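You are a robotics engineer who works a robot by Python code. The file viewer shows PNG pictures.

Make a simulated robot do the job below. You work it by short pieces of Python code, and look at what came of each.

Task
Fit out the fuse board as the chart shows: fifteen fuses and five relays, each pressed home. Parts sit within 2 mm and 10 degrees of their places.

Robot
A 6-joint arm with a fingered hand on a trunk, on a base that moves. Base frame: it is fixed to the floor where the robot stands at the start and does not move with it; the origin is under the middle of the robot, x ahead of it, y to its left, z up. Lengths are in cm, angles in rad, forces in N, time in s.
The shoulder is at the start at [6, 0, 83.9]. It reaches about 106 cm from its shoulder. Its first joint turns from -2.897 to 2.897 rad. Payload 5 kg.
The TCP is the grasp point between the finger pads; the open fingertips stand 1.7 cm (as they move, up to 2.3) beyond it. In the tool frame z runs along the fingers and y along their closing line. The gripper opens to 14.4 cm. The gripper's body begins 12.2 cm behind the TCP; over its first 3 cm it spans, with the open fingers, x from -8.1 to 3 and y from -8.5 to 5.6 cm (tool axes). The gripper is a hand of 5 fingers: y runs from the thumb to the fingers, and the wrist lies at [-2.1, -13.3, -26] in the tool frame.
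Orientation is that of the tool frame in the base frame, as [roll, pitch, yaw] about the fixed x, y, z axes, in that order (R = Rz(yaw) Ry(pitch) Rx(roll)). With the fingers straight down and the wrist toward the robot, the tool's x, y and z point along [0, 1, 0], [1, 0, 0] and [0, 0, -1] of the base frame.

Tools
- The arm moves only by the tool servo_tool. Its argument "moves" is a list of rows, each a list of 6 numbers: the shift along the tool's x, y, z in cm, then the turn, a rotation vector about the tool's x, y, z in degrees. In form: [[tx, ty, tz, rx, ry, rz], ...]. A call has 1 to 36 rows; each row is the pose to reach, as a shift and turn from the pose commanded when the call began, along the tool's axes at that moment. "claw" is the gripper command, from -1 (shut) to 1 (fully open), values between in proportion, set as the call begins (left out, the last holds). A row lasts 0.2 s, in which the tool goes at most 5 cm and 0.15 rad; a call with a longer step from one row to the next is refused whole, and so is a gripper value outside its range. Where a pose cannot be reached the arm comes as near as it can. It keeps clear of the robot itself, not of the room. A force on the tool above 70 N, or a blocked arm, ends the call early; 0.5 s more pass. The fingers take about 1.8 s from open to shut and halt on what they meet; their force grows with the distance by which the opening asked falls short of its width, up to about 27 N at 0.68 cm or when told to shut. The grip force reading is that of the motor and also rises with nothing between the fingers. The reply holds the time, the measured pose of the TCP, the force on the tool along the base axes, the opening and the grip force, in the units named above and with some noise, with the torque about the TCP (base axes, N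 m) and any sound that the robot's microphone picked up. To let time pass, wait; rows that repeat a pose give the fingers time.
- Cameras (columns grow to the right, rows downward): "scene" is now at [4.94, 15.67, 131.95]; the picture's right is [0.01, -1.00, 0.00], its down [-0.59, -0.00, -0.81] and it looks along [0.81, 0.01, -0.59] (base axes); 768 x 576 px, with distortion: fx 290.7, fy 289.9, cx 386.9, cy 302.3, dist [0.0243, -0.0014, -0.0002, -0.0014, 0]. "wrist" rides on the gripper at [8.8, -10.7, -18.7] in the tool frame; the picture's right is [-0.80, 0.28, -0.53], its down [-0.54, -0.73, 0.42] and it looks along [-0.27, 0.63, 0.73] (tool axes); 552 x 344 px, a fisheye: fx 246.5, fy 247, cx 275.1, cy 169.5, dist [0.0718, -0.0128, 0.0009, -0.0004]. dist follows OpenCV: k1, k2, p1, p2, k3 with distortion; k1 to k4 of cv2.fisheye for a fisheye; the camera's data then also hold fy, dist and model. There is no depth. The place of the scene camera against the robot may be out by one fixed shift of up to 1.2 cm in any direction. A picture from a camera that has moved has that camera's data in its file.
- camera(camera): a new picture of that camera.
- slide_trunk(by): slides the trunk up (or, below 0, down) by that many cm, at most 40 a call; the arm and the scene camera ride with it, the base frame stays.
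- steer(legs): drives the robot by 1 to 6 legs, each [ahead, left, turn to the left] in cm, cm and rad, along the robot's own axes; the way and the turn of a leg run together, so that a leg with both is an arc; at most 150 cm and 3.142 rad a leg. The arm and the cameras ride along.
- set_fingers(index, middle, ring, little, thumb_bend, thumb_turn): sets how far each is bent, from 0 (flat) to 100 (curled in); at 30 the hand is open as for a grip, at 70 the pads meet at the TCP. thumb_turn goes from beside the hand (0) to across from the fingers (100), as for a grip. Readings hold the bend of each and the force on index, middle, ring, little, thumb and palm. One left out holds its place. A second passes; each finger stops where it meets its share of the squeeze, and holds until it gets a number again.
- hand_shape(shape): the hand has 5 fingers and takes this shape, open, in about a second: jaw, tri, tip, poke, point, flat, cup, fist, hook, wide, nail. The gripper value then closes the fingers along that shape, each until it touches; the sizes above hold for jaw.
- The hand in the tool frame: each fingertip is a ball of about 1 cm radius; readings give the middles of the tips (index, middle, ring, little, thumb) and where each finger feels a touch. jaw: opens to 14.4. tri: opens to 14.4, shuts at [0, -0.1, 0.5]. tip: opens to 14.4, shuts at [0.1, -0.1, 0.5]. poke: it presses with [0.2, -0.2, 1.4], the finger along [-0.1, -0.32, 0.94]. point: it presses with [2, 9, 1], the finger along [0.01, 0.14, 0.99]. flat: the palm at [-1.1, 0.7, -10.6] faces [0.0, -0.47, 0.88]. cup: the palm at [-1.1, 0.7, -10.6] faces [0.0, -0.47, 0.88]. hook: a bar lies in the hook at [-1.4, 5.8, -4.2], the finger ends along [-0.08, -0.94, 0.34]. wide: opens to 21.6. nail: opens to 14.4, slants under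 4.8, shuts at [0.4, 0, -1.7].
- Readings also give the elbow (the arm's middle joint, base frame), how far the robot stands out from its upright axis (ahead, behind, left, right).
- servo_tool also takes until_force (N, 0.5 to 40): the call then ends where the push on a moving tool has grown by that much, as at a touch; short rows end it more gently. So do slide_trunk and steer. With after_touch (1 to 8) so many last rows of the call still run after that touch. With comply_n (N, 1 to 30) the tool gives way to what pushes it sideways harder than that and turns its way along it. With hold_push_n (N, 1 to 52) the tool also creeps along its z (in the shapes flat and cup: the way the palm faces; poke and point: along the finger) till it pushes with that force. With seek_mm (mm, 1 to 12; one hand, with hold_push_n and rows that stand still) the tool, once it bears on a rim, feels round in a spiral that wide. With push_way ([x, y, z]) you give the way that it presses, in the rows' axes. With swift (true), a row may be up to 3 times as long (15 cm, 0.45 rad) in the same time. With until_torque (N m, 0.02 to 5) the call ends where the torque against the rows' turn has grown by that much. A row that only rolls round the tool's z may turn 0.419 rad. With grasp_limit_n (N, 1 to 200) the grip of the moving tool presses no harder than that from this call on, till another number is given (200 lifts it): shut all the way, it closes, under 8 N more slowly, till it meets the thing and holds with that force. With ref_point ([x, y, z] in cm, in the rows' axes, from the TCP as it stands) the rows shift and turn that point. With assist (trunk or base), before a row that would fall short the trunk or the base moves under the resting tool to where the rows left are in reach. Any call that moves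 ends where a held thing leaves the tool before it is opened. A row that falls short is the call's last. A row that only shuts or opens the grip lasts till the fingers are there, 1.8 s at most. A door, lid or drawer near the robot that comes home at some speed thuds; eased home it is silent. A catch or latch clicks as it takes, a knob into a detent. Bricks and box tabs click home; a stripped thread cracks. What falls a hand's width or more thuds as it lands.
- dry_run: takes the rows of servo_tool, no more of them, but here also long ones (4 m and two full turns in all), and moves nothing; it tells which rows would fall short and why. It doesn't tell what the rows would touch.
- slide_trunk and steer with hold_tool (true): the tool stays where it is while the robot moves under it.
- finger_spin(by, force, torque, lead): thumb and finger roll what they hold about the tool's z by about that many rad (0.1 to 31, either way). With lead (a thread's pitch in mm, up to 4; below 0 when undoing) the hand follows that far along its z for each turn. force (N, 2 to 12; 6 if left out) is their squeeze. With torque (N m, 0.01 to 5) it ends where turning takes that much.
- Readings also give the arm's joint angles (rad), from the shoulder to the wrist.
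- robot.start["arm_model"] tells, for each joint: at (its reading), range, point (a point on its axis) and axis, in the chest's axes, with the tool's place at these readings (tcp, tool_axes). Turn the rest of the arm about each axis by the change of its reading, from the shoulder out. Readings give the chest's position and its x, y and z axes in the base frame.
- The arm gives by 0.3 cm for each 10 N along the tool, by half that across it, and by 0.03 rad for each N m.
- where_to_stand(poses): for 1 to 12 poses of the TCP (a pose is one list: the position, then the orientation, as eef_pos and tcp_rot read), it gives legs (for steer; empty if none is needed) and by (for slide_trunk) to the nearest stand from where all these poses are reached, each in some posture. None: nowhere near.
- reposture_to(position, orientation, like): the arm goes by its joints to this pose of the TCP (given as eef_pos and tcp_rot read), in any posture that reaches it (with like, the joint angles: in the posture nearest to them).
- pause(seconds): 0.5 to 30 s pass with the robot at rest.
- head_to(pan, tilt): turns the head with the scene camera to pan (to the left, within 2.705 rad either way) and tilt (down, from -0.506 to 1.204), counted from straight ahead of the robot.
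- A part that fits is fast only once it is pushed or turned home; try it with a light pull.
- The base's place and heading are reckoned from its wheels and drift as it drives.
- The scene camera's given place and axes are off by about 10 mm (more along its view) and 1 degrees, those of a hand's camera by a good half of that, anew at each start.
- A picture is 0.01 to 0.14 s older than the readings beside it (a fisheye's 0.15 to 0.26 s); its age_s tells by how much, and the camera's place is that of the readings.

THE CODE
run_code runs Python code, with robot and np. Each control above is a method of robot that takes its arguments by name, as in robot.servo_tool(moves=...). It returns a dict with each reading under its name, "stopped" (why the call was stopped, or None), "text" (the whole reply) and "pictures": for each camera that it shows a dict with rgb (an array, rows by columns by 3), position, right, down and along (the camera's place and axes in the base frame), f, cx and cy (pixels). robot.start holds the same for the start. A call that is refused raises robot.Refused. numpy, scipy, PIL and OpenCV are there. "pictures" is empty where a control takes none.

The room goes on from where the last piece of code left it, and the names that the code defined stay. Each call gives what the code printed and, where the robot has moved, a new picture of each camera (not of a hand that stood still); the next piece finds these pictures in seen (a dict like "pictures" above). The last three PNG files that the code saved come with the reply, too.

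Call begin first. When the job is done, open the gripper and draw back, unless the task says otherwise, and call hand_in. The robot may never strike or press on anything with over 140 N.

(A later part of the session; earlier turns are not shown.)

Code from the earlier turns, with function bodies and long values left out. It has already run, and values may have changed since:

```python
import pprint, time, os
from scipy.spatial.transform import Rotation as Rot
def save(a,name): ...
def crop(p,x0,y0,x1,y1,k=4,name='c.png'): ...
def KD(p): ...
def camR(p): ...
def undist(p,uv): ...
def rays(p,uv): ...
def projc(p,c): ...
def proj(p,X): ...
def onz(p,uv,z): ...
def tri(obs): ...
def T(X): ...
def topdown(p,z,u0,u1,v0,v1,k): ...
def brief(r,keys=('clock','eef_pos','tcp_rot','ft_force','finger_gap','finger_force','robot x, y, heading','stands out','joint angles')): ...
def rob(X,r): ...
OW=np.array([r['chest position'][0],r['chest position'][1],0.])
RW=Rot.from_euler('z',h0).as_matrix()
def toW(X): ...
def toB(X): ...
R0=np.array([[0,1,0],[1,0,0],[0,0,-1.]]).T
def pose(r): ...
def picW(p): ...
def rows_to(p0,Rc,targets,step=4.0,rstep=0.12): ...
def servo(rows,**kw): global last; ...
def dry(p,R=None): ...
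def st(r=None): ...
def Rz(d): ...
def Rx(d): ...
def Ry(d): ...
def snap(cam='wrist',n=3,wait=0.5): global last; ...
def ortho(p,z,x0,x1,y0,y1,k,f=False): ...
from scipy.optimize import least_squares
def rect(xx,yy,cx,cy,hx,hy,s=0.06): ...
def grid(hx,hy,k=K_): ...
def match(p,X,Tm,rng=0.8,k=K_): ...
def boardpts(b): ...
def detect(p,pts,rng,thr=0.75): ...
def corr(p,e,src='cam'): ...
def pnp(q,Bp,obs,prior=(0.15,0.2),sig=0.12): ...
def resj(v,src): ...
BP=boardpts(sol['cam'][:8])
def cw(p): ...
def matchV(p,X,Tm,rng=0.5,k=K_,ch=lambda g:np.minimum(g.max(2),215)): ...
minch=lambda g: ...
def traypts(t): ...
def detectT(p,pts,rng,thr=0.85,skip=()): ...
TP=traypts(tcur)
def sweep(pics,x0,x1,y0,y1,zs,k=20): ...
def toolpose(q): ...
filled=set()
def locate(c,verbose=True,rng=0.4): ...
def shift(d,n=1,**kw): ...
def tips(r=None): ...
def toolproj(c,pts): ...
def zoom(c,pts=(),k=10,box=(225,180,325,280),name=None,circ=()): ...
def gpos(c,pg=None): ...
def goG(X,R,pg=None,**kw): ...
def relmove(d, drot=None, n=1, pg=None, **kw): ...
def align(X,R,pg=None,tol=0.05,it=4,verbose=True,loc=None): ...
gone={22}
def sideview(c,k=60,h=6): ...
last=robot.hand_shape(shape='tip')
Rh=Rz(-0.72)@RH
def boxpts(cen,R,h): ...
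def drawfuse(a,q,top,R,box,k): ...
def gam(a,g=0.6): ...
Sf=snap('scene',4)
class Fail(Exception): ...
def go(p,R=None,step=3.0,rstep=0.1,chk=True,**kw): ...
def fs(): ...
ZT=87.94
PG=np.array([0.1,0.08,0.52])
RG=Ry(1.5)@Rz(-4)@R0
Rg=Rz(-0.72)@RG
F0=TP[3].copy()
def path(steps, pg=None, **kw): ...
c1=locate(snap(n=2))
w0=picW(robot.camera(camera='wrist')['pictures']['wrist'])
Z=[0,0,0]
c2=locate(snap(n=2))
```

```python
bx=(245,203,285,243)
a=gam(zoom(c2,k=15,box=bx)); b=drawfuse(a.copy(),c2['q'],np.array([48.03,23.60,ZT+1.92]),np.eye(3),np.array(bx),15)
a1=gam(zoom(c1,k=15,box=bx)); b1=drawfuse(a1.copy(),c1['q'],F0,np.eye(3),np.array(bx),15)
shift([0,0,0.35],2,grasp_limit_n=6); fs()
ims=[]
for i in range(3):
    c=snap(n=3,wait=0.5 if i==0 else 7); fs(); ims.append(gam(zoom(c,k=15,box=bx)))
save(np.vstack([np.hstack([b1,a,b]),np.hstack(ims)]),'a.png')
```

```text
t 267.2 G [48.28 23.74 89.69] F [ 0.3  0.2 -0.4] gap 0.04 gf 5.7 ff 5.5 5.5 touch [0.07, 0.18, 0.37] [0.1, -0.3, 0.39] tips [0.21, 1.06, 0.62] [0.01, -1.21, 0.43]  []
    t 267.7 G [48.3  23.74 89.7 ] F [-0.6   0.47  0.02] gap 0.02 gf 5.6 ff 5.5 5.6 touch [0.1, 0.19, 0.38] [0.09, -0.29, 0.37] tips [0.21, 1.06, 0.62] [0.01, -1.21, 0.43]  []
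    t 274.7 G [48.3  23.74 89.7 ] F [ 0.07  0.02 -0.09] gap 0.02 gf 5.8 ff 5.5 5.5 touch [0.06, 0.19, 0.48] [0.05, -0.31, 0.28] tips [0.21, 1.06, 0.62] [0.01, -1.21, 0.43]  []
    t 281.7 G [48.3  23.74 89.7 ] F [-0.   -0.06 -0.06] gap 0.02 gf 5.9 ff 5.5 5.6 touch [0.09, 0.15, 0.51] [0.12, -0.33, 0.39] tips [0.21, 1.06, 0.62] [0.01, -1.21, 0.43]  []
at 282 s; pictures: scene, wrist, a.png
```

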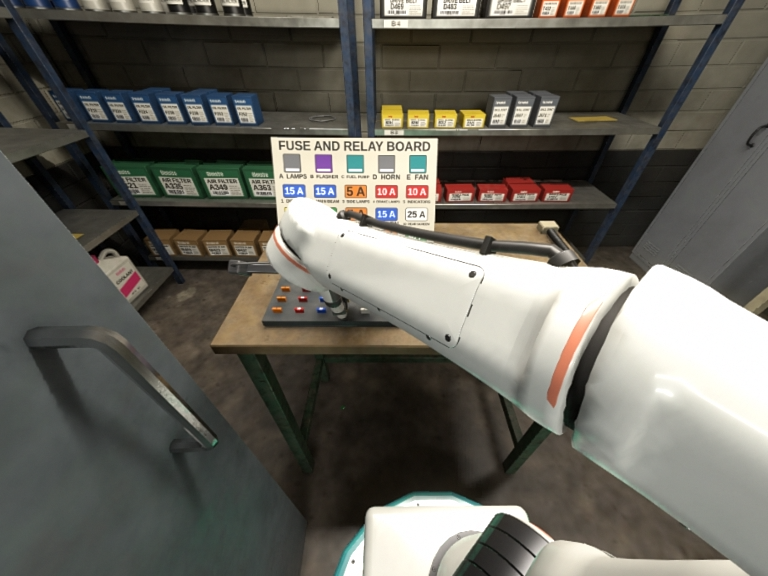

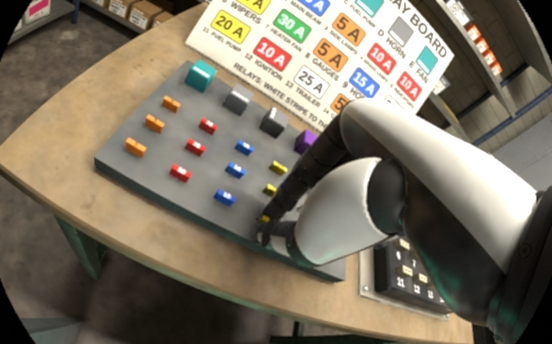

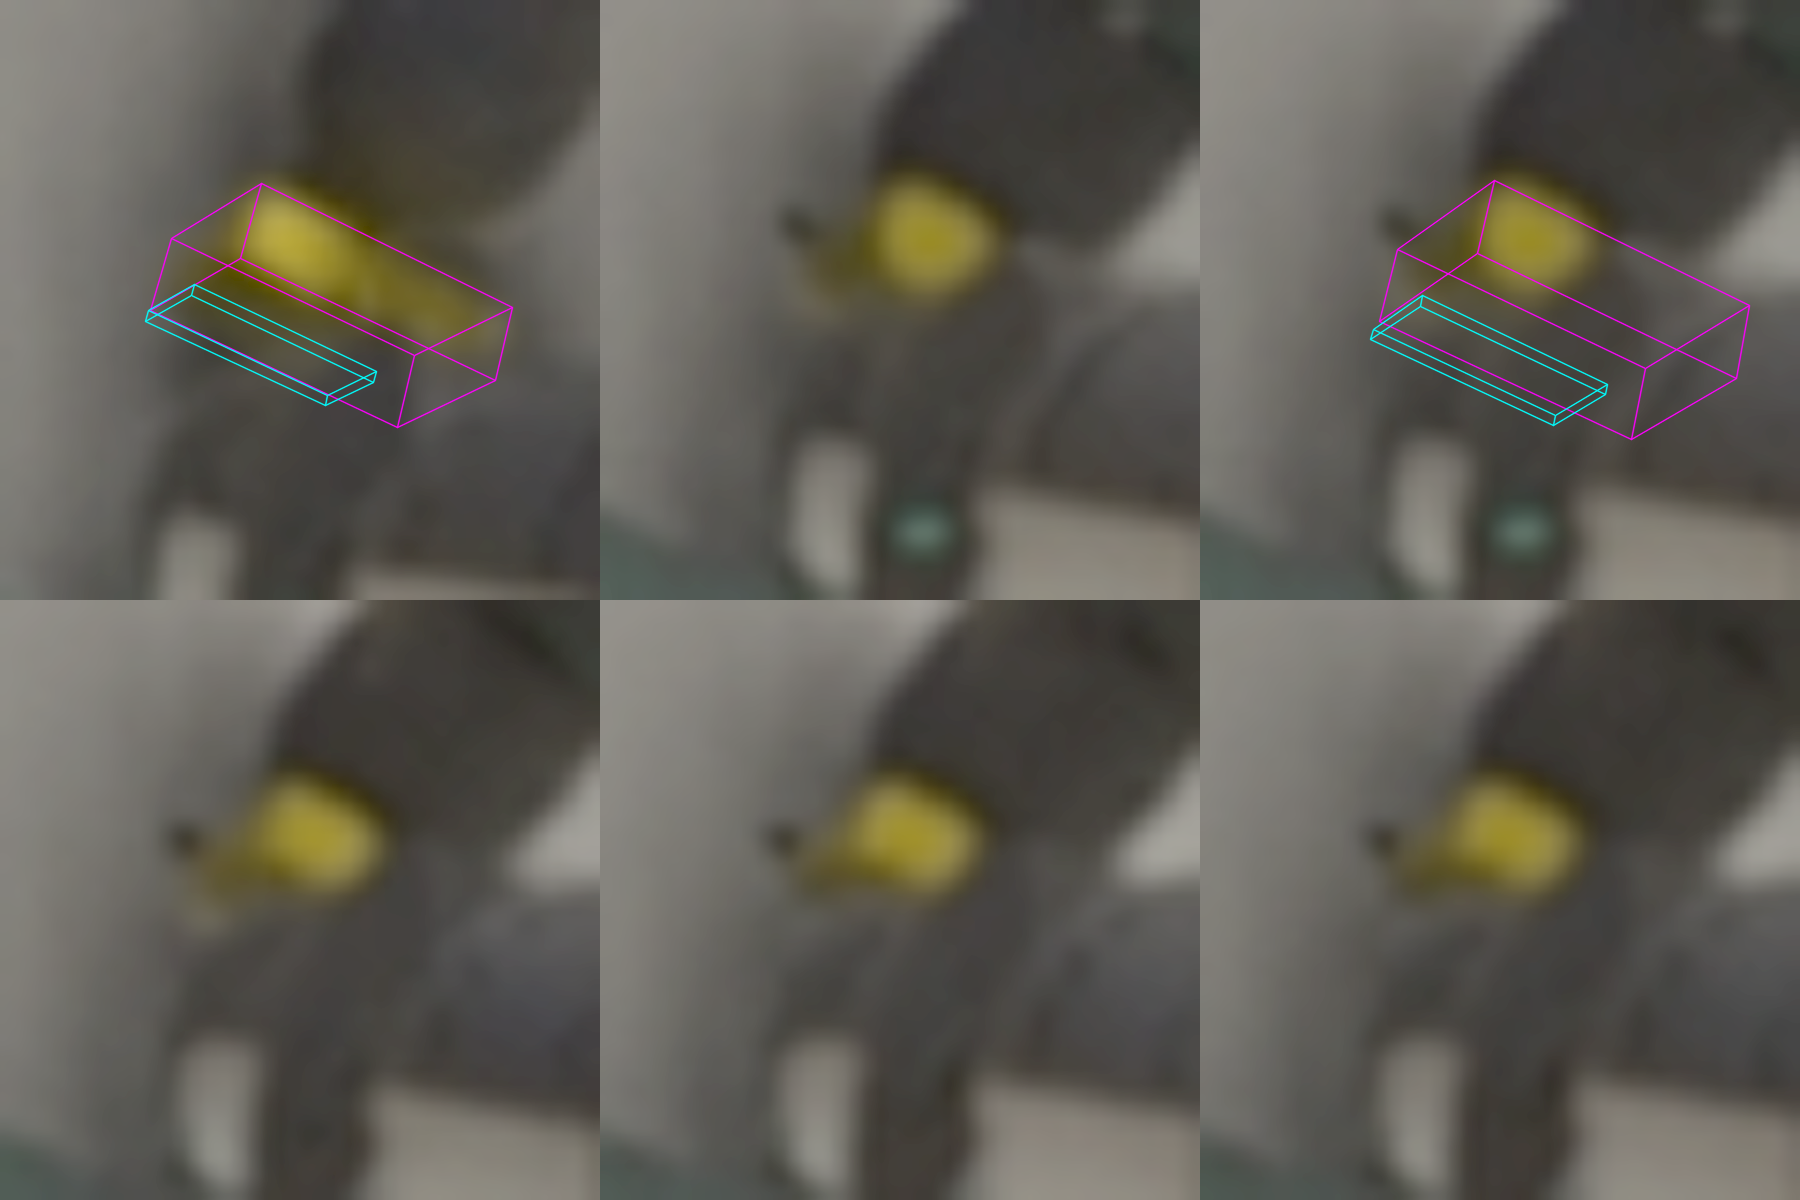

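```python
Rh=Rz(-0.72)@Ry(-5)@Rz(-4.2)@R0
PB=PG+Rh.T@np.array([-0.15,-0.10,-1.48]); print(PB)
shift([0,0,3.5],4,grasp_limit_n=5)
S_=BP[10].copy()
goG([S_[0],6,92.5],Rh,PB); cb=locate(snap(n=4)); fs()
goG(S_+[0,0,1.5],Rh,PB); goG(S_+[0,0,0.5],Rh,PB)
c=align(S_+[0,0,0.4],Rh,PB); fs()
def fusedraw(c,pb=None,k=15,bx=(245,203,285,243),g=0.6):
    pb=PB if pb is None else pb
    a=gam(zoom(c,k=k,box=bx),g); Rf=c['vR']@Rh.T@Rz(-0.72)
    return a,drawfuse(a.copy(),c['q'],gpos(c,pb)+Rf[:,2]*1.92,Rf,np.array(bx),k)
save(np.vstack([np.hstack(fusedraw(cb,k=20)),np.hstack(fusedraw(c,k=20))]),'a.png')
```

```text
[-0.02 -0.19  1.98]
t 284.4 p [48.85 12.27 94.11] rot [ 0.41 -5.1  -4.91] F [-0.2  -1.32  0.5 ] gap 0.03 gf 4.8 q [-0.391, -0.452, 0.0, 2.136, -0.679, 0.962, 0.412] elbow [ -5.15  -4.46 119.81] chest [-0.11  0.17 86.07] stop None
Traceback (most recent call last):
  File "code38", line 6, in <module>
    goG([S_[0],6,92.5],Rh,PB); cb=locate(snap(n=4)); fs()
    ~~~^^^^^^^^^^^^^^^^^^^^^^
  File "code28", line 3, in goG
    def goG(X,R,pg=None,**kw): return go(np.array(X,float)-R@(PG if pg is None else pg),R,**kw)
                                      ~~^^^^^^^^^^^^^^^^^^^^^^^^^^^^^^^^^^^^^^^^^^^^^^^^^^^^^^^
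  File "code35", line 9, in go
    st(); raise Fail(str(r['stopped'])+' short '+str(p1-p))
          ^^^^^^^^^^^^^^^^^^^^^^^^^^^^^^^^^^^^^^^^^^^^^^^^^
Fail: None short [-0.64  6.26 -0.38]
at 284 s; pictures: scene, wrist
```

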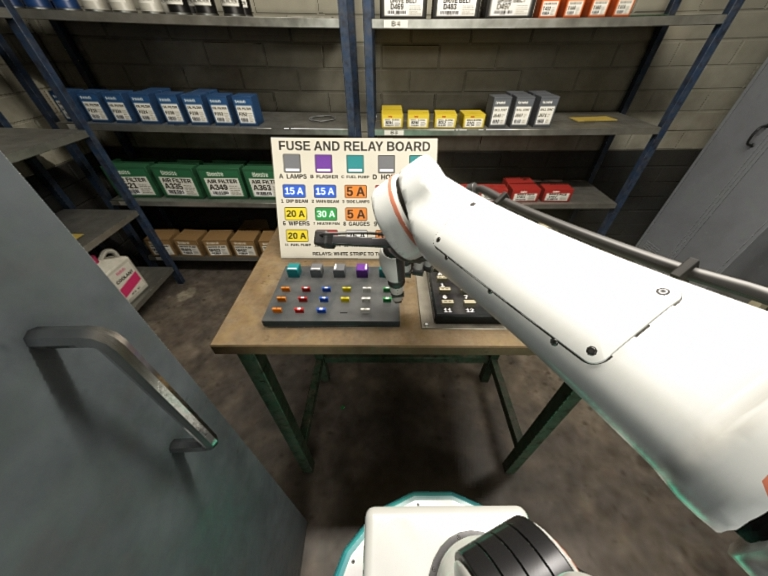

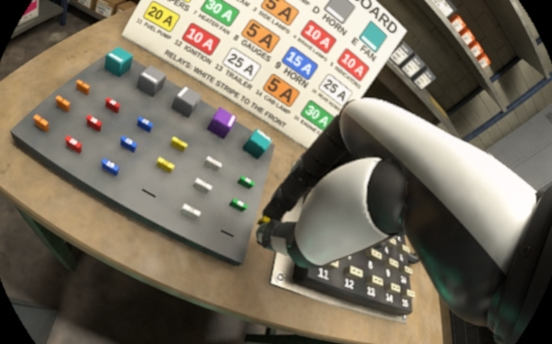

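```python
last=robot.steer(legs=[[-7,0,0]],hold_tool=True); st(); fs()
def rereg(cs):
    # fit x,y,yaw of the work frame so that reported camera poses agree with the models
    global OW,RW
    d=np.mean([c['q']['position']-cw(c)['position'] for c in cs],0)
    a=np.mean([Rot.from_matrix(camR(c['q'])@camR(cw(c)).T).as_rotvec()[2] for c in cs])
    m=np.mean([cw(c)['position'] for c in cs],0); d[2]=0
    A=Rot.from_euler('z',a).as_matrix()      # Wnew = A (W - m) + m + d
    t=m+d-A@m; RW2=RW@A.T; OW=OW-RW2@t; RW=RW2
    print('rereg',d,np.degrees(a))
def locate(c,verbose=True,rng=0.4,pr=(0.1,0.1)):
    q0=cw(c); q=q0
    for rg in (rng,0.2):
        ot=detectT(q,TP,rg,0.85,skip=gone); ob={i:u for i,u in detect(q,BP,rg,0.8).items() if i not in filled}
        X=np.array([TP[i] for i in ot]+[BP[i] for i in ob]); uv=np.array([ot[i] for i in ot]+[ob[i] for i in ob]); sg=np.array([0.2]*len(ot)+[0.08]*len(ob))[:,None]
        def res(e): return np.r_[((proj(corr(q0,e),X)-uv)/sg).ravel(),e[:3]/pr[0],e[3:]/pr[1]]
        s=least_squares(res,np.zeros(6),loss='soft_l1',f_scale=2); s=least_squares(res,s.x,loss='cauchy',f_scale=2); q=corr(q0,s.x)
    c['q']=q; c['vp'],c['vR']=toolpose(q); c['n']=(len(ot),len(ob))
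    if verbose: print('  vis',c['vp'],np.degrees(Rot.from_matrix(c['vR']@R0.T).as_rotvec()),'vis-read',c['vp']-c['tp'],'n',c['n'],'res',np.median(np.abs(s.fun[:-6])).round(2))
    return c
c=locate(snap(),rng=0.9,pr=(0.5,0.5)); rereg([c])
cs=[]
for X in ([S_[0],6,92.5],[53,-2,93.5],[50,-6,93.5]):
    goG(X,Rh,PB); cs.append(locate(snap(n=4),rng=0.5,pr=(0.3,0.3)))
rereg(cs); cb=cs[0]; fs()
goG(S_+[0,0,1.5],Rh,PB); goG(S_+[0,0,0.5],Rh,PB)
c=align(S_+[0,0,0.4],Rh,PB); fs(); st()
def fusedraw(c,pb=None,k=15,bx=(245,203,285,243),g=0.6):
    pb=PB if pb is None else pb
    a=gam(zoom(c,k=k,box=bx),g); Rf=c['vR']@Rh.T@Rz(-0.72)
    return a,drawfuse(a.copy(),c['q'],gpos(c,pb)+Rf[:,2]*1.92,Rf,np.array(bx),k)
save(np.vstack([np.hstack(fusedraw(cb,k=16)),np.hstack(fusedraw(c,k=16))]),'a.png')
```

```text
t 286.4 p [48.82 12.23 94.08] rot [ 0.3  -5.09 -4.9 ] F [ 0.17 -0.39 -0.5 ] gap 0.03 gf 4.6 q [-0.316, -0.258, 0.0, 1.983, -0.614, 0.885, 0.36] elbow [ -6.15  -1.72 121.33] chest [-7.    0.15 86.16] stop None
    t 286.4 G [48.96 12.32 93.57] F [ 0.17 -0.39 -0.5 ] gap 0.03 gf 4.6 ff 4.9 4.9 touch [0.13, 0.26, 0.39] [0.09, -0.28, 0.3] tips [0.21, 0.96, 0.66] [0.01, -1.21, 0.43]  []
  vis [48.79 12.13 94.12] [ 0.36 -4.91 -4.92] vis-read [-0.03 -0.1   0.02] n (18, 3) res 0.44
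rereg [ 0.15 -0.07  0.  ] 0.03402217058894213
  vis [49.27  6.06 94.64] [-0.03 -4.96 -5.3 ] vis-read [-0.15  0.07 -0.1 ] n (17, 4) res 0.43
  vis [52.96 -1.96 95.4 ] [ 0.29 -4.98 -4.9 ] vis-read [-0.24  0.08 -0.05] n (10, 9) res 0.69
  vis [49.85 -6.01 95.37] [ 0.32 -4.98 -4.94] vis-read [-0.19 -0.02  0.03] n (9, 9) res 0.57
rereg [-0.12  0.01  0.  ] -0.09672979091777038
    t 291.8 G [50.04 -5.92 94.83] F [-0.11  0.2  -0.04] gap 0.04 gf 5.2 ff 5.0 5.0 touch [0.1, 0.16, 0.4] [0.12, -0.36, 0.37] tips [0.21, 0.96, 0.66] [0.01, -1.21, 0.43]  []
   align err [ 0.07 -0.15  0.03] [-0.22 -0.07  0.05] (15, 5)
   align err [-0.06  0.03 -0.02] [-0.25 -0.01  0.05] (15, 4)
   align err [ 0.01 -0.01  0.03] [-0.26  0.04  0.02] (15, 4)
    t 296.2 G [49.58  1.54 92.61] F [-0.11 -0.19 -0.04] gap 0.06 gf 5.1 ff 4.9 4.9 touch [0.15, 0.18, 0.28] [0.07, -0.34, 0.39] tips [0.2, 0.91, 0.65] [0.01, -1.21, 0.43]  []
t 296.2 p [49.45  1.45 93.12] rot [ 0.18 -5.15 -4.96] F [0.84 0.2  0.1 ] gap 0.06 gf 5.1 q [-0.01, -0.288, 0.0, 2.035, -0.295, 0.771, -0.047] elbow [ -7.15  -0.22 121.01] chest [-6.96  0.12 86.16] stop None
at 296 s; pictures: scene, wrist, a.png
```

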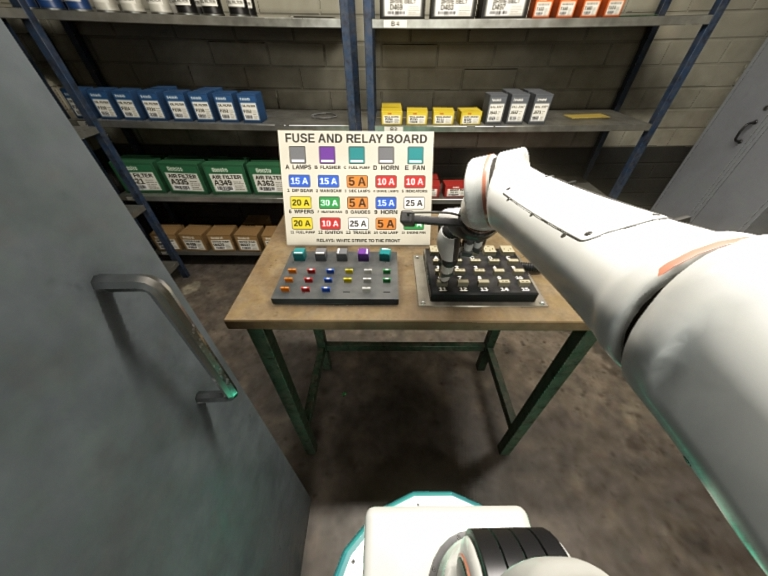

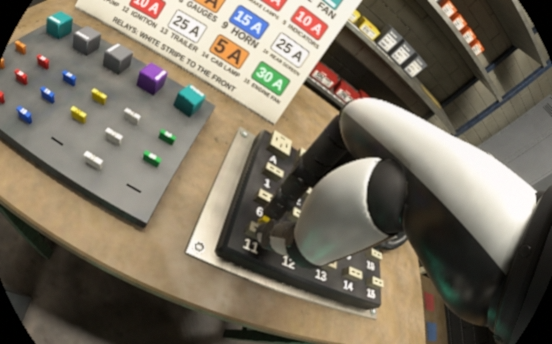

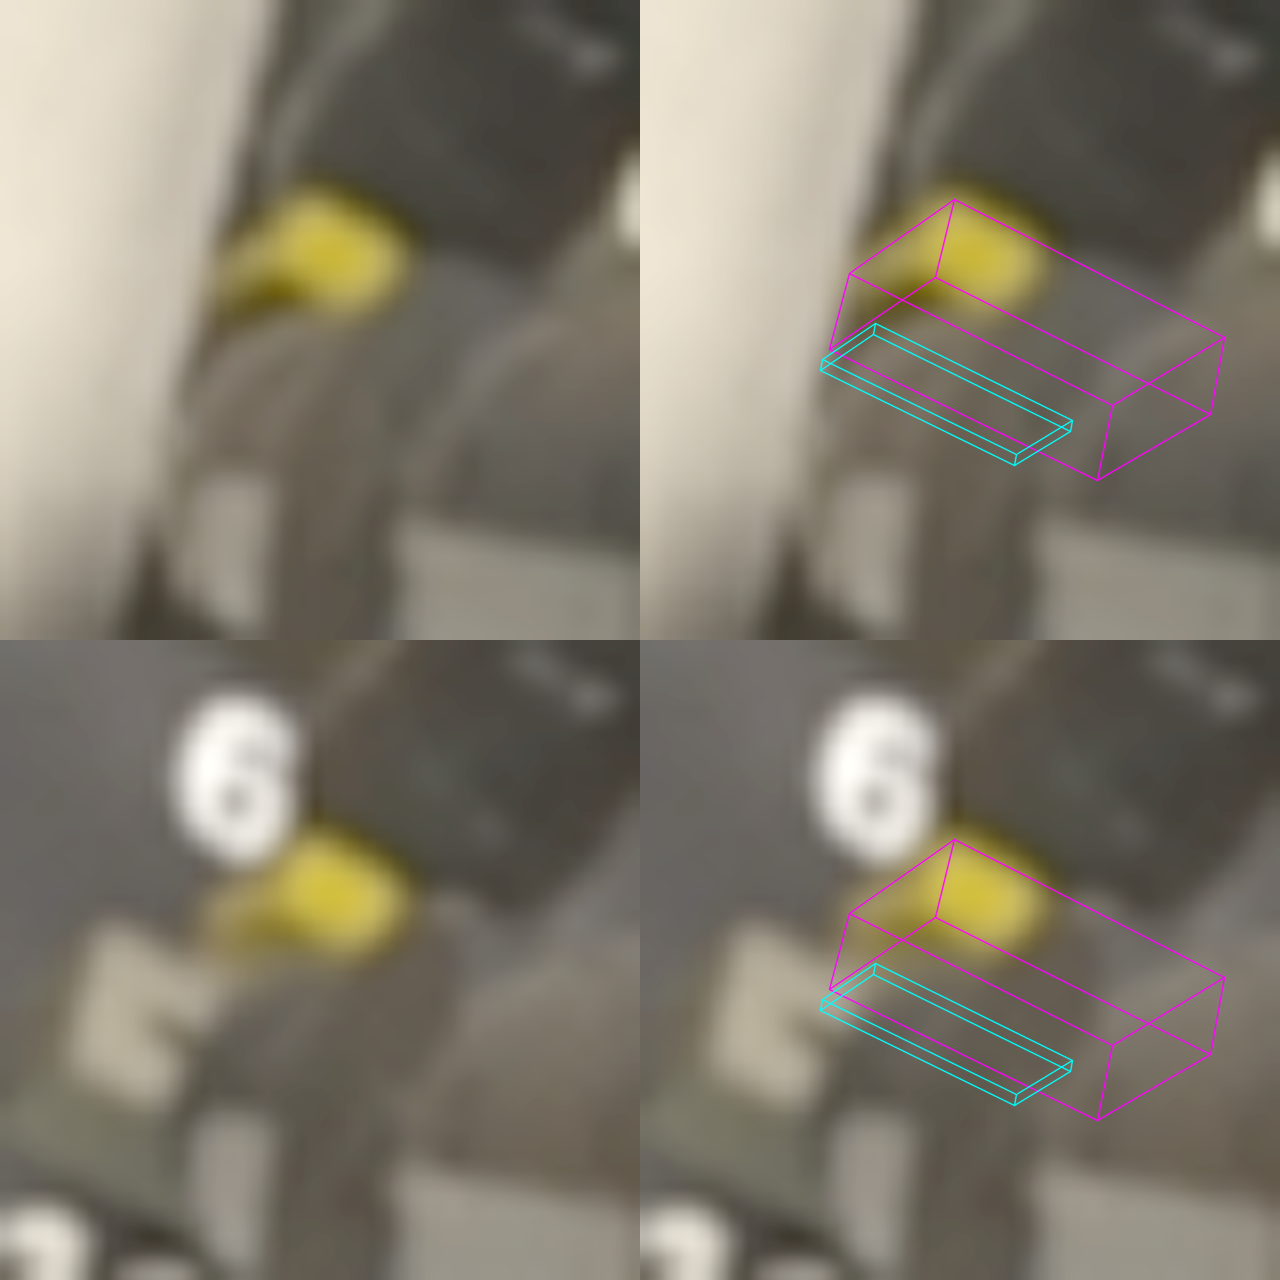

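```python
def mf(t=0.6):
    global last
    last=robot.pause(seconds=t); return np.array(last['mean force'])@RW
PB=PB+Rh.T@np.array([0.07,0,0])
c=align(S_+[0,0,0.3],Rh,PB,tol=0.04)
ims=[]
for i in range(10):
    shift([0,0,-0.1]); c=locate(snap(n=2),False); F=np.array(last['mean force'])@RW
    print(gpos(c,PB)-S_,'F',F,last['finger forces'][0],last['finger forces'][4],last.get('touch')[0],last.get('touch')[4],last['stopped'])
    ims.append(gam(zoom(c,k=8,box=(240,203,285,243))))
    if F[2]>2.0: break
while len(ims)%5: ims.append(ims[0]*0)
save(np.vstack([np.hstack(ims[i:i+5]) for i in range(0,len(ims),5)]),'a.png')
```

```text
align err [-0.07 -0.01 -0.06] [-0.26  0.02  0.03] (15, 4)
   align err [-0.01  0.04 -0.02] [-0.24  0.03  0.04] (15, 4)
   align err [-0.01  0.04 -0.02] [-0.24  0.04  0.04] (15, 5)
[-0.07  0.02  0.18] F [-0.25  0.26  0.05] 4.7 4.8 [0.09, 0.22, 0.36] [0.01, -0.33, 0.37] None
[0.01 0.   0.11] F [-0.04 -0.17  0.62] 4.5 4.6 [0.08, 0.18, 0.26] [0.17, -0.27, 0.3] None
[-0.02 -0.04  0.02] F [0.21 0.13 1.27] 4.6 4.4 [0.11, 0.21, 0.24] [0.08, -0.36, 0.19] None
[-0.07 -0.02 -0.03] F [-0.3   0.21  1.95] 4.7 4.6 [0.08, 0.25, 0.43] [0.05, -0.27, 0.32] None
[-0.02  0.02 -0.1 ] F [-0.24 -0.41  2.5 ] 4.5 4.7 [0.12, 0.21, 0.33] [0.14, -0.29, 0.32] None
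at 304 s; pictures: scene, wrist, a.png
```

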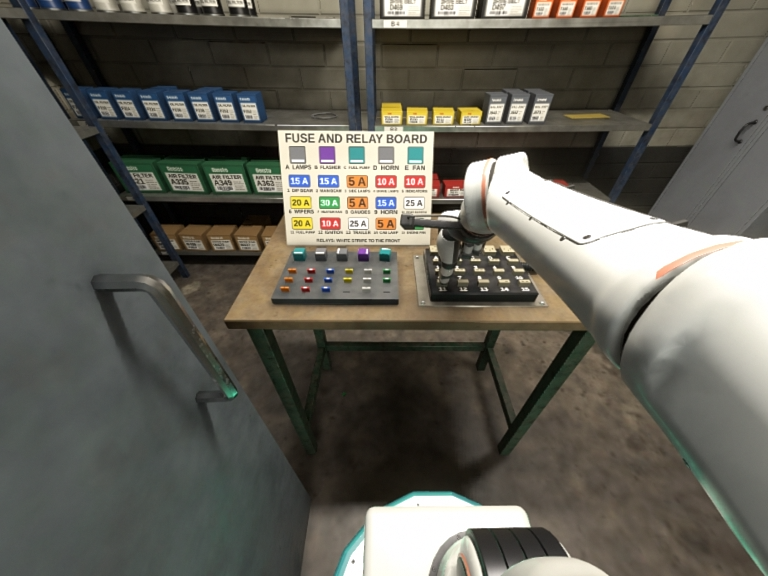

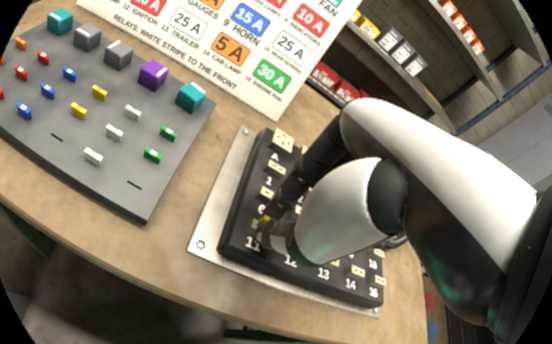

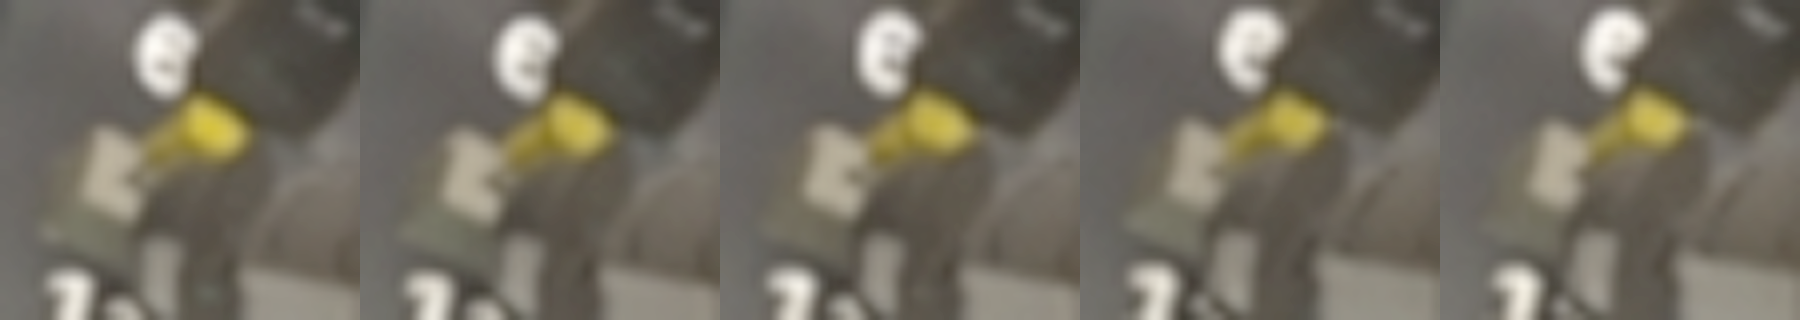

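```python
cl=snap(n=6)
shift([0,0,0.5],2)
def touches(n=60):
    global last
    T_=[];Ft=[]
    for i in range(n):
        last=robot.pause(seconds=0.5); t=last.get('touch')
        if t and t[0] and t[4]: T_.append([t[0],t[4]]); Ft.append([last['fingertips'][0],last['fingertips'][4]])
    T_=np.array(T_); m=T_.mean(0); d=m[0]-m[1]
    print('touch mean',m.round(3).tolist(),'sd',T_.std(0).round(3).tolist(),'yaw',np.degrees(np.arctan2(d[0],d[1])),'tilt',np.degrees(np.arctan2(d[2],d[1])),'tips',np.mean(Ft,0).round(2).tolist())
    return m
t0=time.time(); mf(5); m=touches(100); print(time.time()-t0)
c=locate(snap(n=8)); print(gpos(c,PB)-S_)
cl=locate(cl)
save(np.vstack([np.hstack(fusedraw(cl,k=16)),np.hstack(fusedraw(c,k=16))]),'a.png')
```

```text
touch mean [[0.105, 0.186, 0.295], [0.101, -0.305, 0.298]] sd [[0.036, 0.046, 0.039], [0.036, 0.048, 0.039]] yaw 0.4550892891838101 tilt -0.31506526560813136 tips [[0.2, 0.9, 0.64], [0.01, -1.19, 0.38]]
62.321136236190796
  vis [49.34  1.37 92.92] [ 0.37 -5.04 -4.97] vis-read [-0.04  0.05  0.02] n (15, 4) res 0.52
[-0.08 -0.02  0.32]
  vis [49.39  1.41 92.51] [ 0.32 -5.05 -4.99] vis-read [0.03 0.1  0.04] n (15, 4) res 0.36
at 361 s; pictures: scene, wrist, a.png
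```

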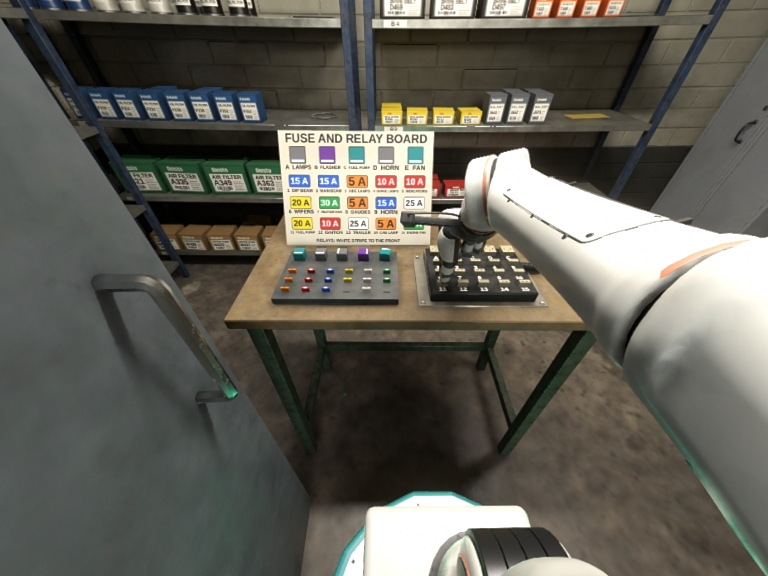

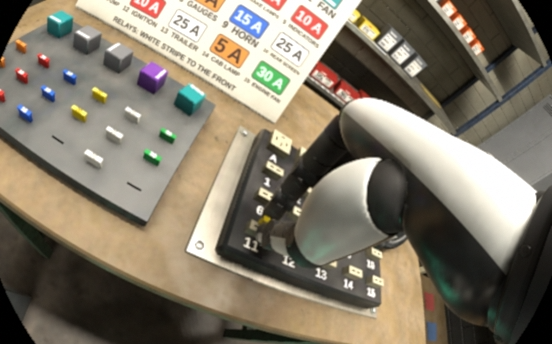

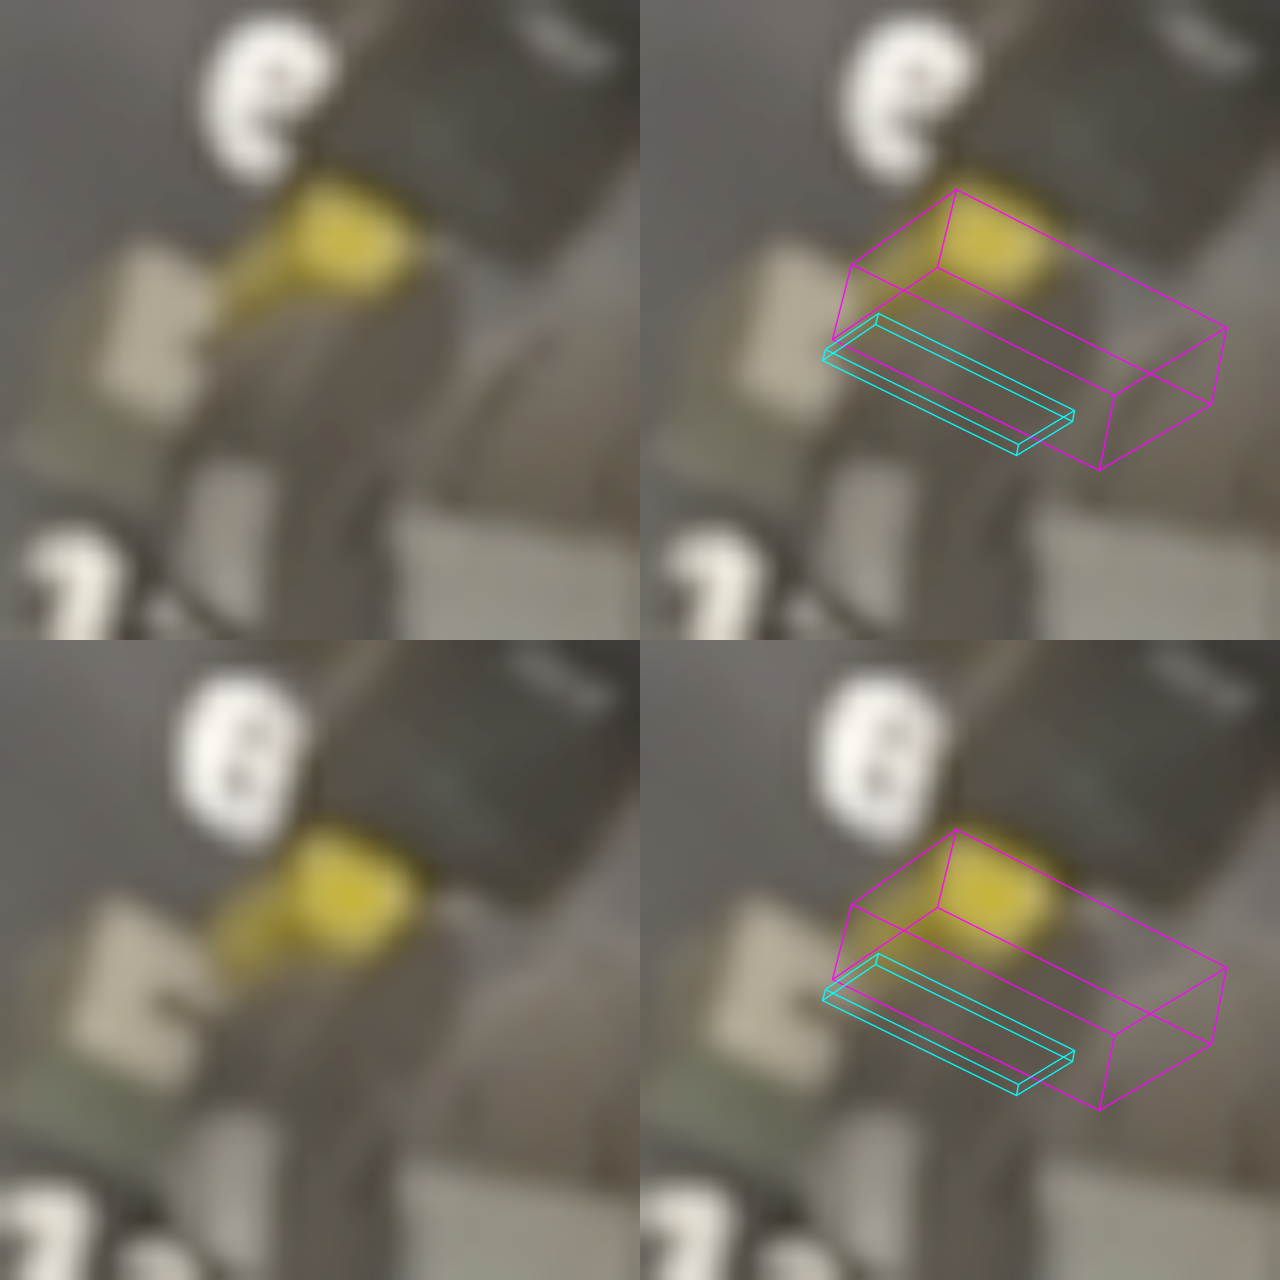

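```python
def probe(dx,dy,depth=-0.05,up=0.3,t=1.2,R=None):
    global cP
    R=Rh if R is None else R
    c=locate(snap(n=1,wait=0.5),False); e=S_+[dx,dy,0]-gpos(c,PB)
    if abs(e[0])>0.02 or abs(e[1])>0.02: relmove([e[0],e[1],0],pg=PB)
    relmove([0,0,e[2]+depth],n=2,pg=PB)
    c=locate(snap(n=1,wait=t),False); F=np.array(last['mean force'])@RW; g=gpos(c,PB)-S_
    print('probe',(dx,dy),'at',g,'F',F,'pred',round(max(0,(0.1-g[2]))*11,1),last.get('touch')[0],last.get('touch')[4]); cP=c
    relmove([0,0,up-depth],n=2,pg=PB)
    return g,F,c
res_=[]
for dx in (0.05,0.1,0.15,0.2,0.25,-0.05,-0.1,-0.15,-0.2,-0.25):
    res_.append(probe(dx,0))
ims=[gam(zoom(x[2],k=8,box=(240,203,285,243))) for x in res_]
save(np.vstack([np.hstack(ims[i:i+5]) for i in range(0,len(ims),5)]),'a.png')
```

```text
probe (0.05, 0) at [0.08 0.07 0.02] F [-0.44 -0.32  0.74] pred 0.9 [0.18, 0.19, 0.24] [0.2, -0.36, 0.32]
probe (0.1, 0) at [ 0.04 -0.03 -0.03] F [-0.44 -0.18  0.98] pred 1.4 [0.21, 0.26, 0.25] [0.05, -0.26, 0.39]
probe (0.15, 0) at [ 0.2   0.01 -0.07] F [-0.17 -0.06 -0.11] pred 1.8 [0.17, 0.18, 0.32] [0.09, -0.24, 0.26]
probe (0.2, 0) at [ 0.18  0.03 -0.08] F [ 0.1   0.   -0.02] pred 2.0 [0.23, 0.18, 0.23] [0.15, -0.31, 0.33]
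probe (0.25, 0) at [ 0.28 -0.01  0.04] F [ 0.03 -0.24 -0.06] pred 0.7 [0.01, 0.18, 0.39] [0.09, -0.32, 0.38]
probe (-0.05, 0) at [-0.06  0.07 -0.03] F [0.21 0.23 1.6 ] pred 1.5 [0.03, 0.25, 0.38] [0.17, -0.27, 0.37]
probe (-0.1, 0) at [-0.06  0.03  0.07] F [-0.31  0.06  0.41] pred 0.4 [0.08, 0.21, 0.35] [0.11, -0.17, 0.33]
probe (-0.15, 0) at [-0.14 -0.09 -0.02] F [ 0.7  -0.09  0.99] pred 1.3 [0.08, 0.18, 0.35] [0.1, -0.25, 0.3]
probe (-0.2, 0) at [-0.2   0.11 -0.  ] F [ 1.08 -0.29  1.23] pred 1.1 [0.09, 0.21, 0.49] [0.1, -0.25, 0.29]
probe (-0.25, 0) at [-0.14 -0.02  0.03] F [ 0.33 -0.22  0.37] pred 0.7 [0.03, 0.22, 0.42] [0.13, -0.22, 0.26]
at 398 s; pictures: scene, wrist, a.png
```

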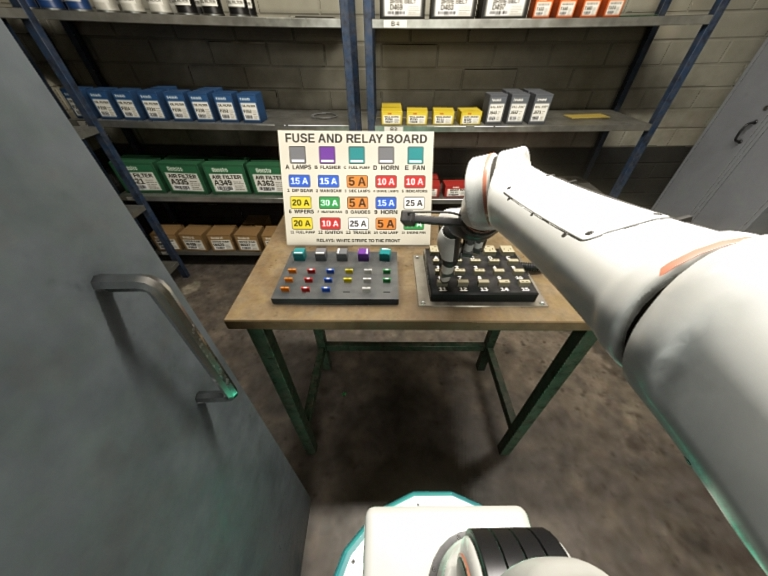

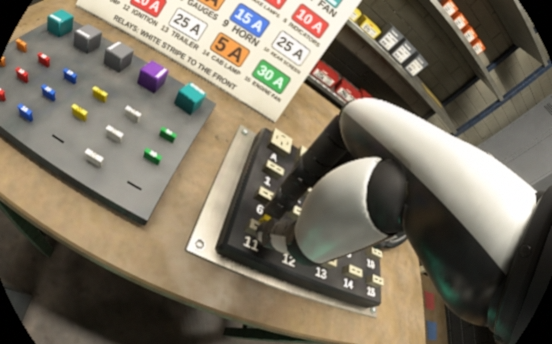

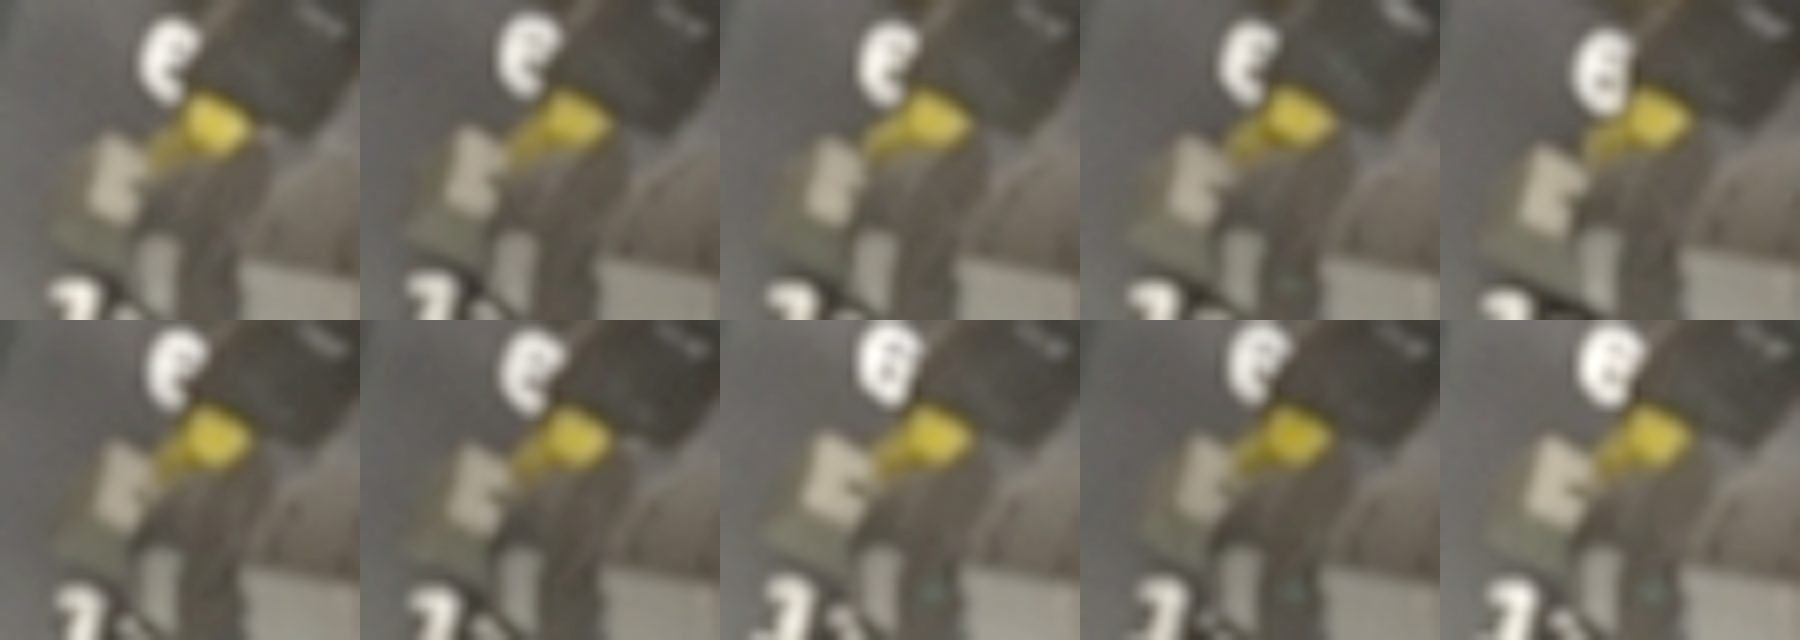

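```python
res_=[]
for dx,dy in ((0.15,0),(0.3,0),(0.36,0),(0.42,0),(0.22,0.1),(0.22,0.18),(0.22,0.26),(0.22,-0.1),(0.22,-0.18),(0.22,-0.26)):
    res_.append(probe(dx,dy))
ims=[gam(zoom(x[2],k=8,box=(240,203,285,243))) for x in res_]
save(np.vstack([np.hstack(ims[i:i+5]) for i in range(0,len(ims),5)]),'a.png')
```

```text
probe (0.15, 0) at [ 0.19  0.05 -0.04] F [ 0.22  0.05 -0.13] pred 1.6 [0.06, 0.17, 0.38] [0.06, -0.23, 0.26]
probe (0.3, 0) at [ 0.29  0.05 -0.05] F [-0.1  -0.1  -0.06] pred 1.6 [0.14, 0.3, 0.43] [0.1, -0.21, 0.23]
probe (0.36, 0) at [0.34 0.   0.03] F [-0.18 -0.2  -0.14] pred 0.8 [0.02, 0.22, 0.46] [0.03, -0.19, 0.28]
probe (0.42, 0) at [ 0.41  0.03 -0.06] F [ 0.02 -0.01 -0.21] pred 1.8 [0.06, 0.28, 0.43] [0.15, -0.28, 0.25]
probe (0.22, 0.1) at [0.17 0.08 0.02] F [-0.01 -0.09 -0.15] pred 0.9 [0.06, 0.2, 0.42] [0.12, -0.24, 0.37]
probe (0.22, 0.18) at [ 0.29  0.11 -0.  ] F [ 0.23  0.09 -0.04] pred 1.1 [0.16, 0.2, 0.41] [0.14, -0.25, 0.29]
probe (0.22, 0.26) at [ 0.17  0.31 -0.1 ] F [0.07 0.2  0.15] pred 2.2 [0.08, 0.23, 0.38] [0.16, -0.19, 0.3]
probe (0.22, -0.1) at [ 0.12 -0.14 -0.09] F [-0.08  0.09 -0.05] pred 2.1 [0.16, 0.18, 0.42] [0.07, -0.22, 0.29]
probe (0.22, -0.18) at [ 0.25 -0.1  -0.  ] F [ 0.09 -0.15 -0.29] pred 1.1 [0.21, 0.2, 0.4] [0.25, -0.22, 0.27]
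probe (0.22, -0.26) at [ 0.23 -0.18 -0.06] F [ 0.19 -0.08  0.01] pred 1.7 [0.13, 0.21, 0.4] [0.1, -0.22, 0.29]
at 435 s; pictures: scene, wrist, a.png
```

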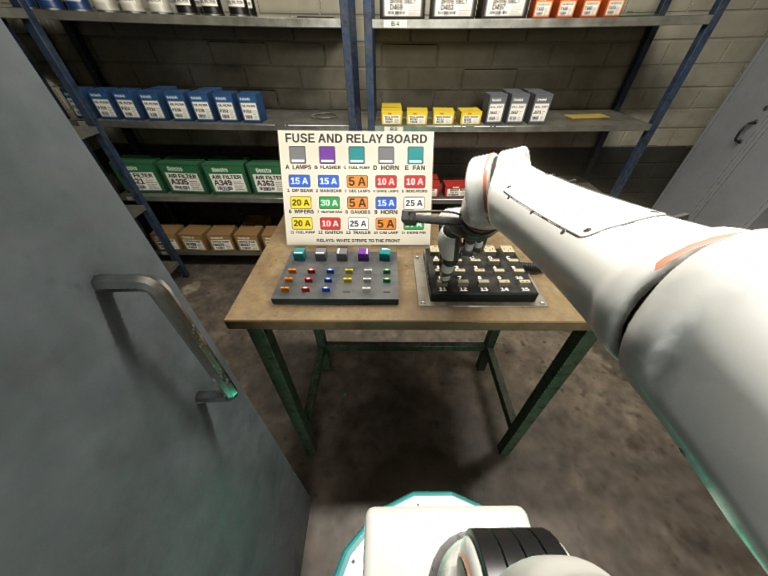

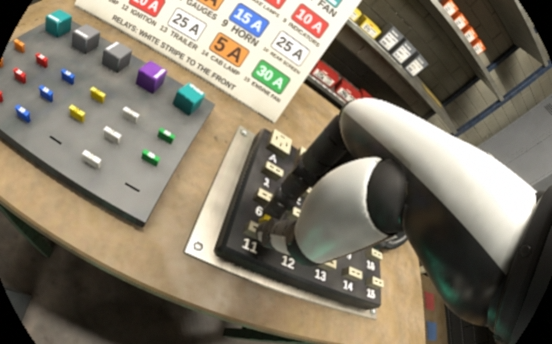

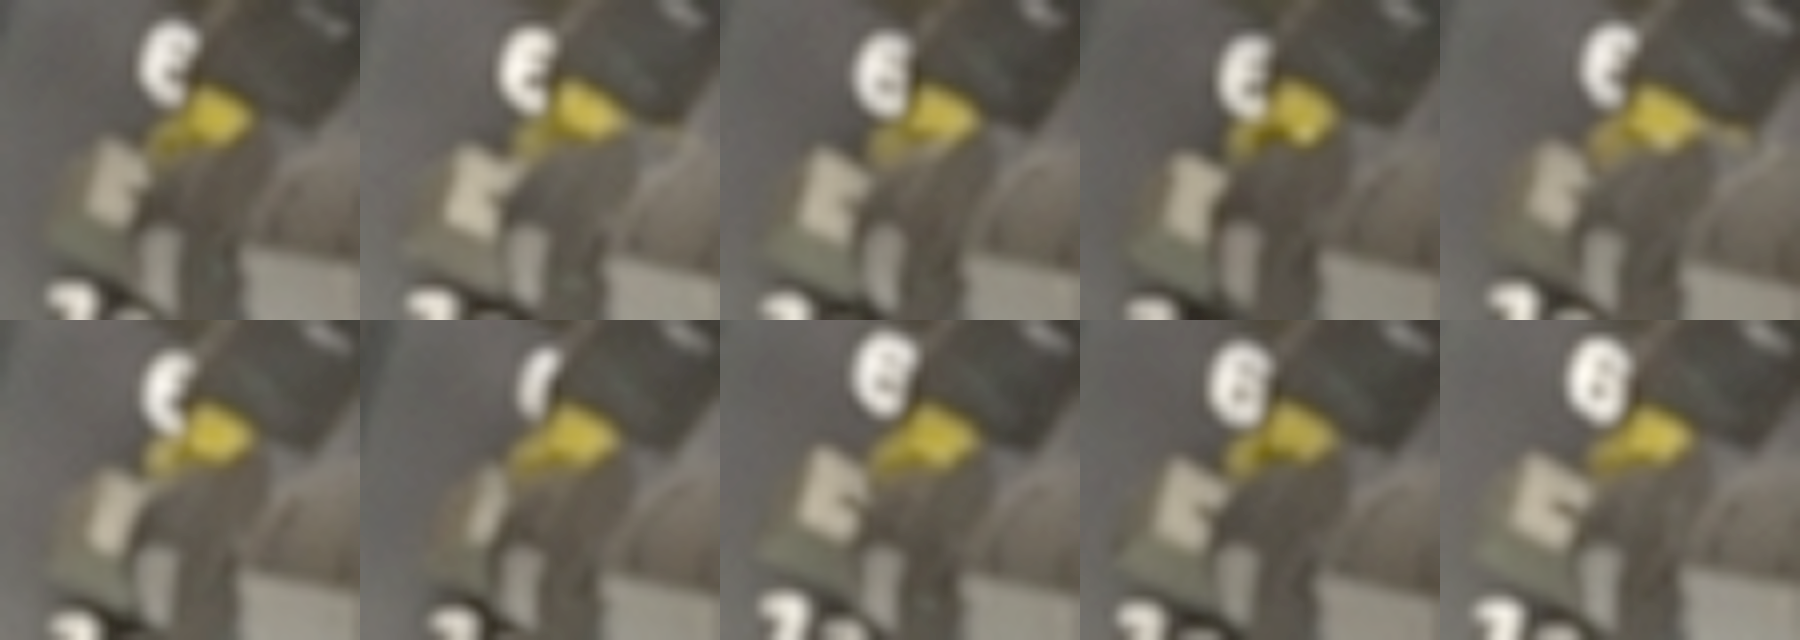

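```python
c=align(S_+[0.26,0.05,0.2],Rh,PB,tol=0.05)
ims=[]
for i in range(10):
    shift([0,0,-0.1]); c=locate(snap(n=3),False); F=np.array(last['mean force'])@RW
    print(gpos(c,PB)-S_,'F',F,last['finger forces'][0],last['finger forces'][4],last.get('touch')[0],last.get('touch')[4],last['stopped'])
    ims.append(gam(zoom(c,k=8,box=(240,203,285,243))))
    if F[2]>1.5: break
while len(ims)%5: ims.append(ims[0]*0)
save(np.vstack([np.hstack(ims[i:i+5]) for i in range(0,len(ims),5)]),'a.png')
```

```text
align err [ 0.08  0.24 -0.1 ] [-0.21 -0.44  0.04] (15, 4)
   align err [-0.06 -0.08 -0.  ] [0.2  0.08 0.09] (15, 4)
   align err [-0.    0.11  0.04] [0.15 0.14 0.05] (15, 5)
   align err [-0.02  0.04 -0.03] [0.15 0.16 0.05] (15, 4)
[0.31 0.05 0.09] F [-0.04  0.09  0.43] 4.3 4.6 [0.01, 0.27, 0.34] [0.16, -0.23, 0.41] None
[ 0.26 -0.02  0.03] F [-0.12  0.05  0.18] 4.4 4.5 [0.09, 0.11, 0.39] [0.14, -0.13, 0.31] None
[ 0.3   0.03 -0.01] F [-0.18  0.08  0.25] 4.4 4.6 [0.13, 0.14, 0.36] [0.08, -0.18, 0.3] None
[ 0.24 -0.03 -0.06] F [0.19 0.1  0.53] 4.5 4.5 [0.06, 0.23, 0.38] [0.11, -0.15, 0.23] None
[ 0.22 -0.01 -0.17] F [0.18 0.12 2.37] 4.6 4.7 [0.07, 0.25, 0.42] [0.11, -0.24, 0.43] None
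at 444 s; pictures: scene, wrist, a.png
```

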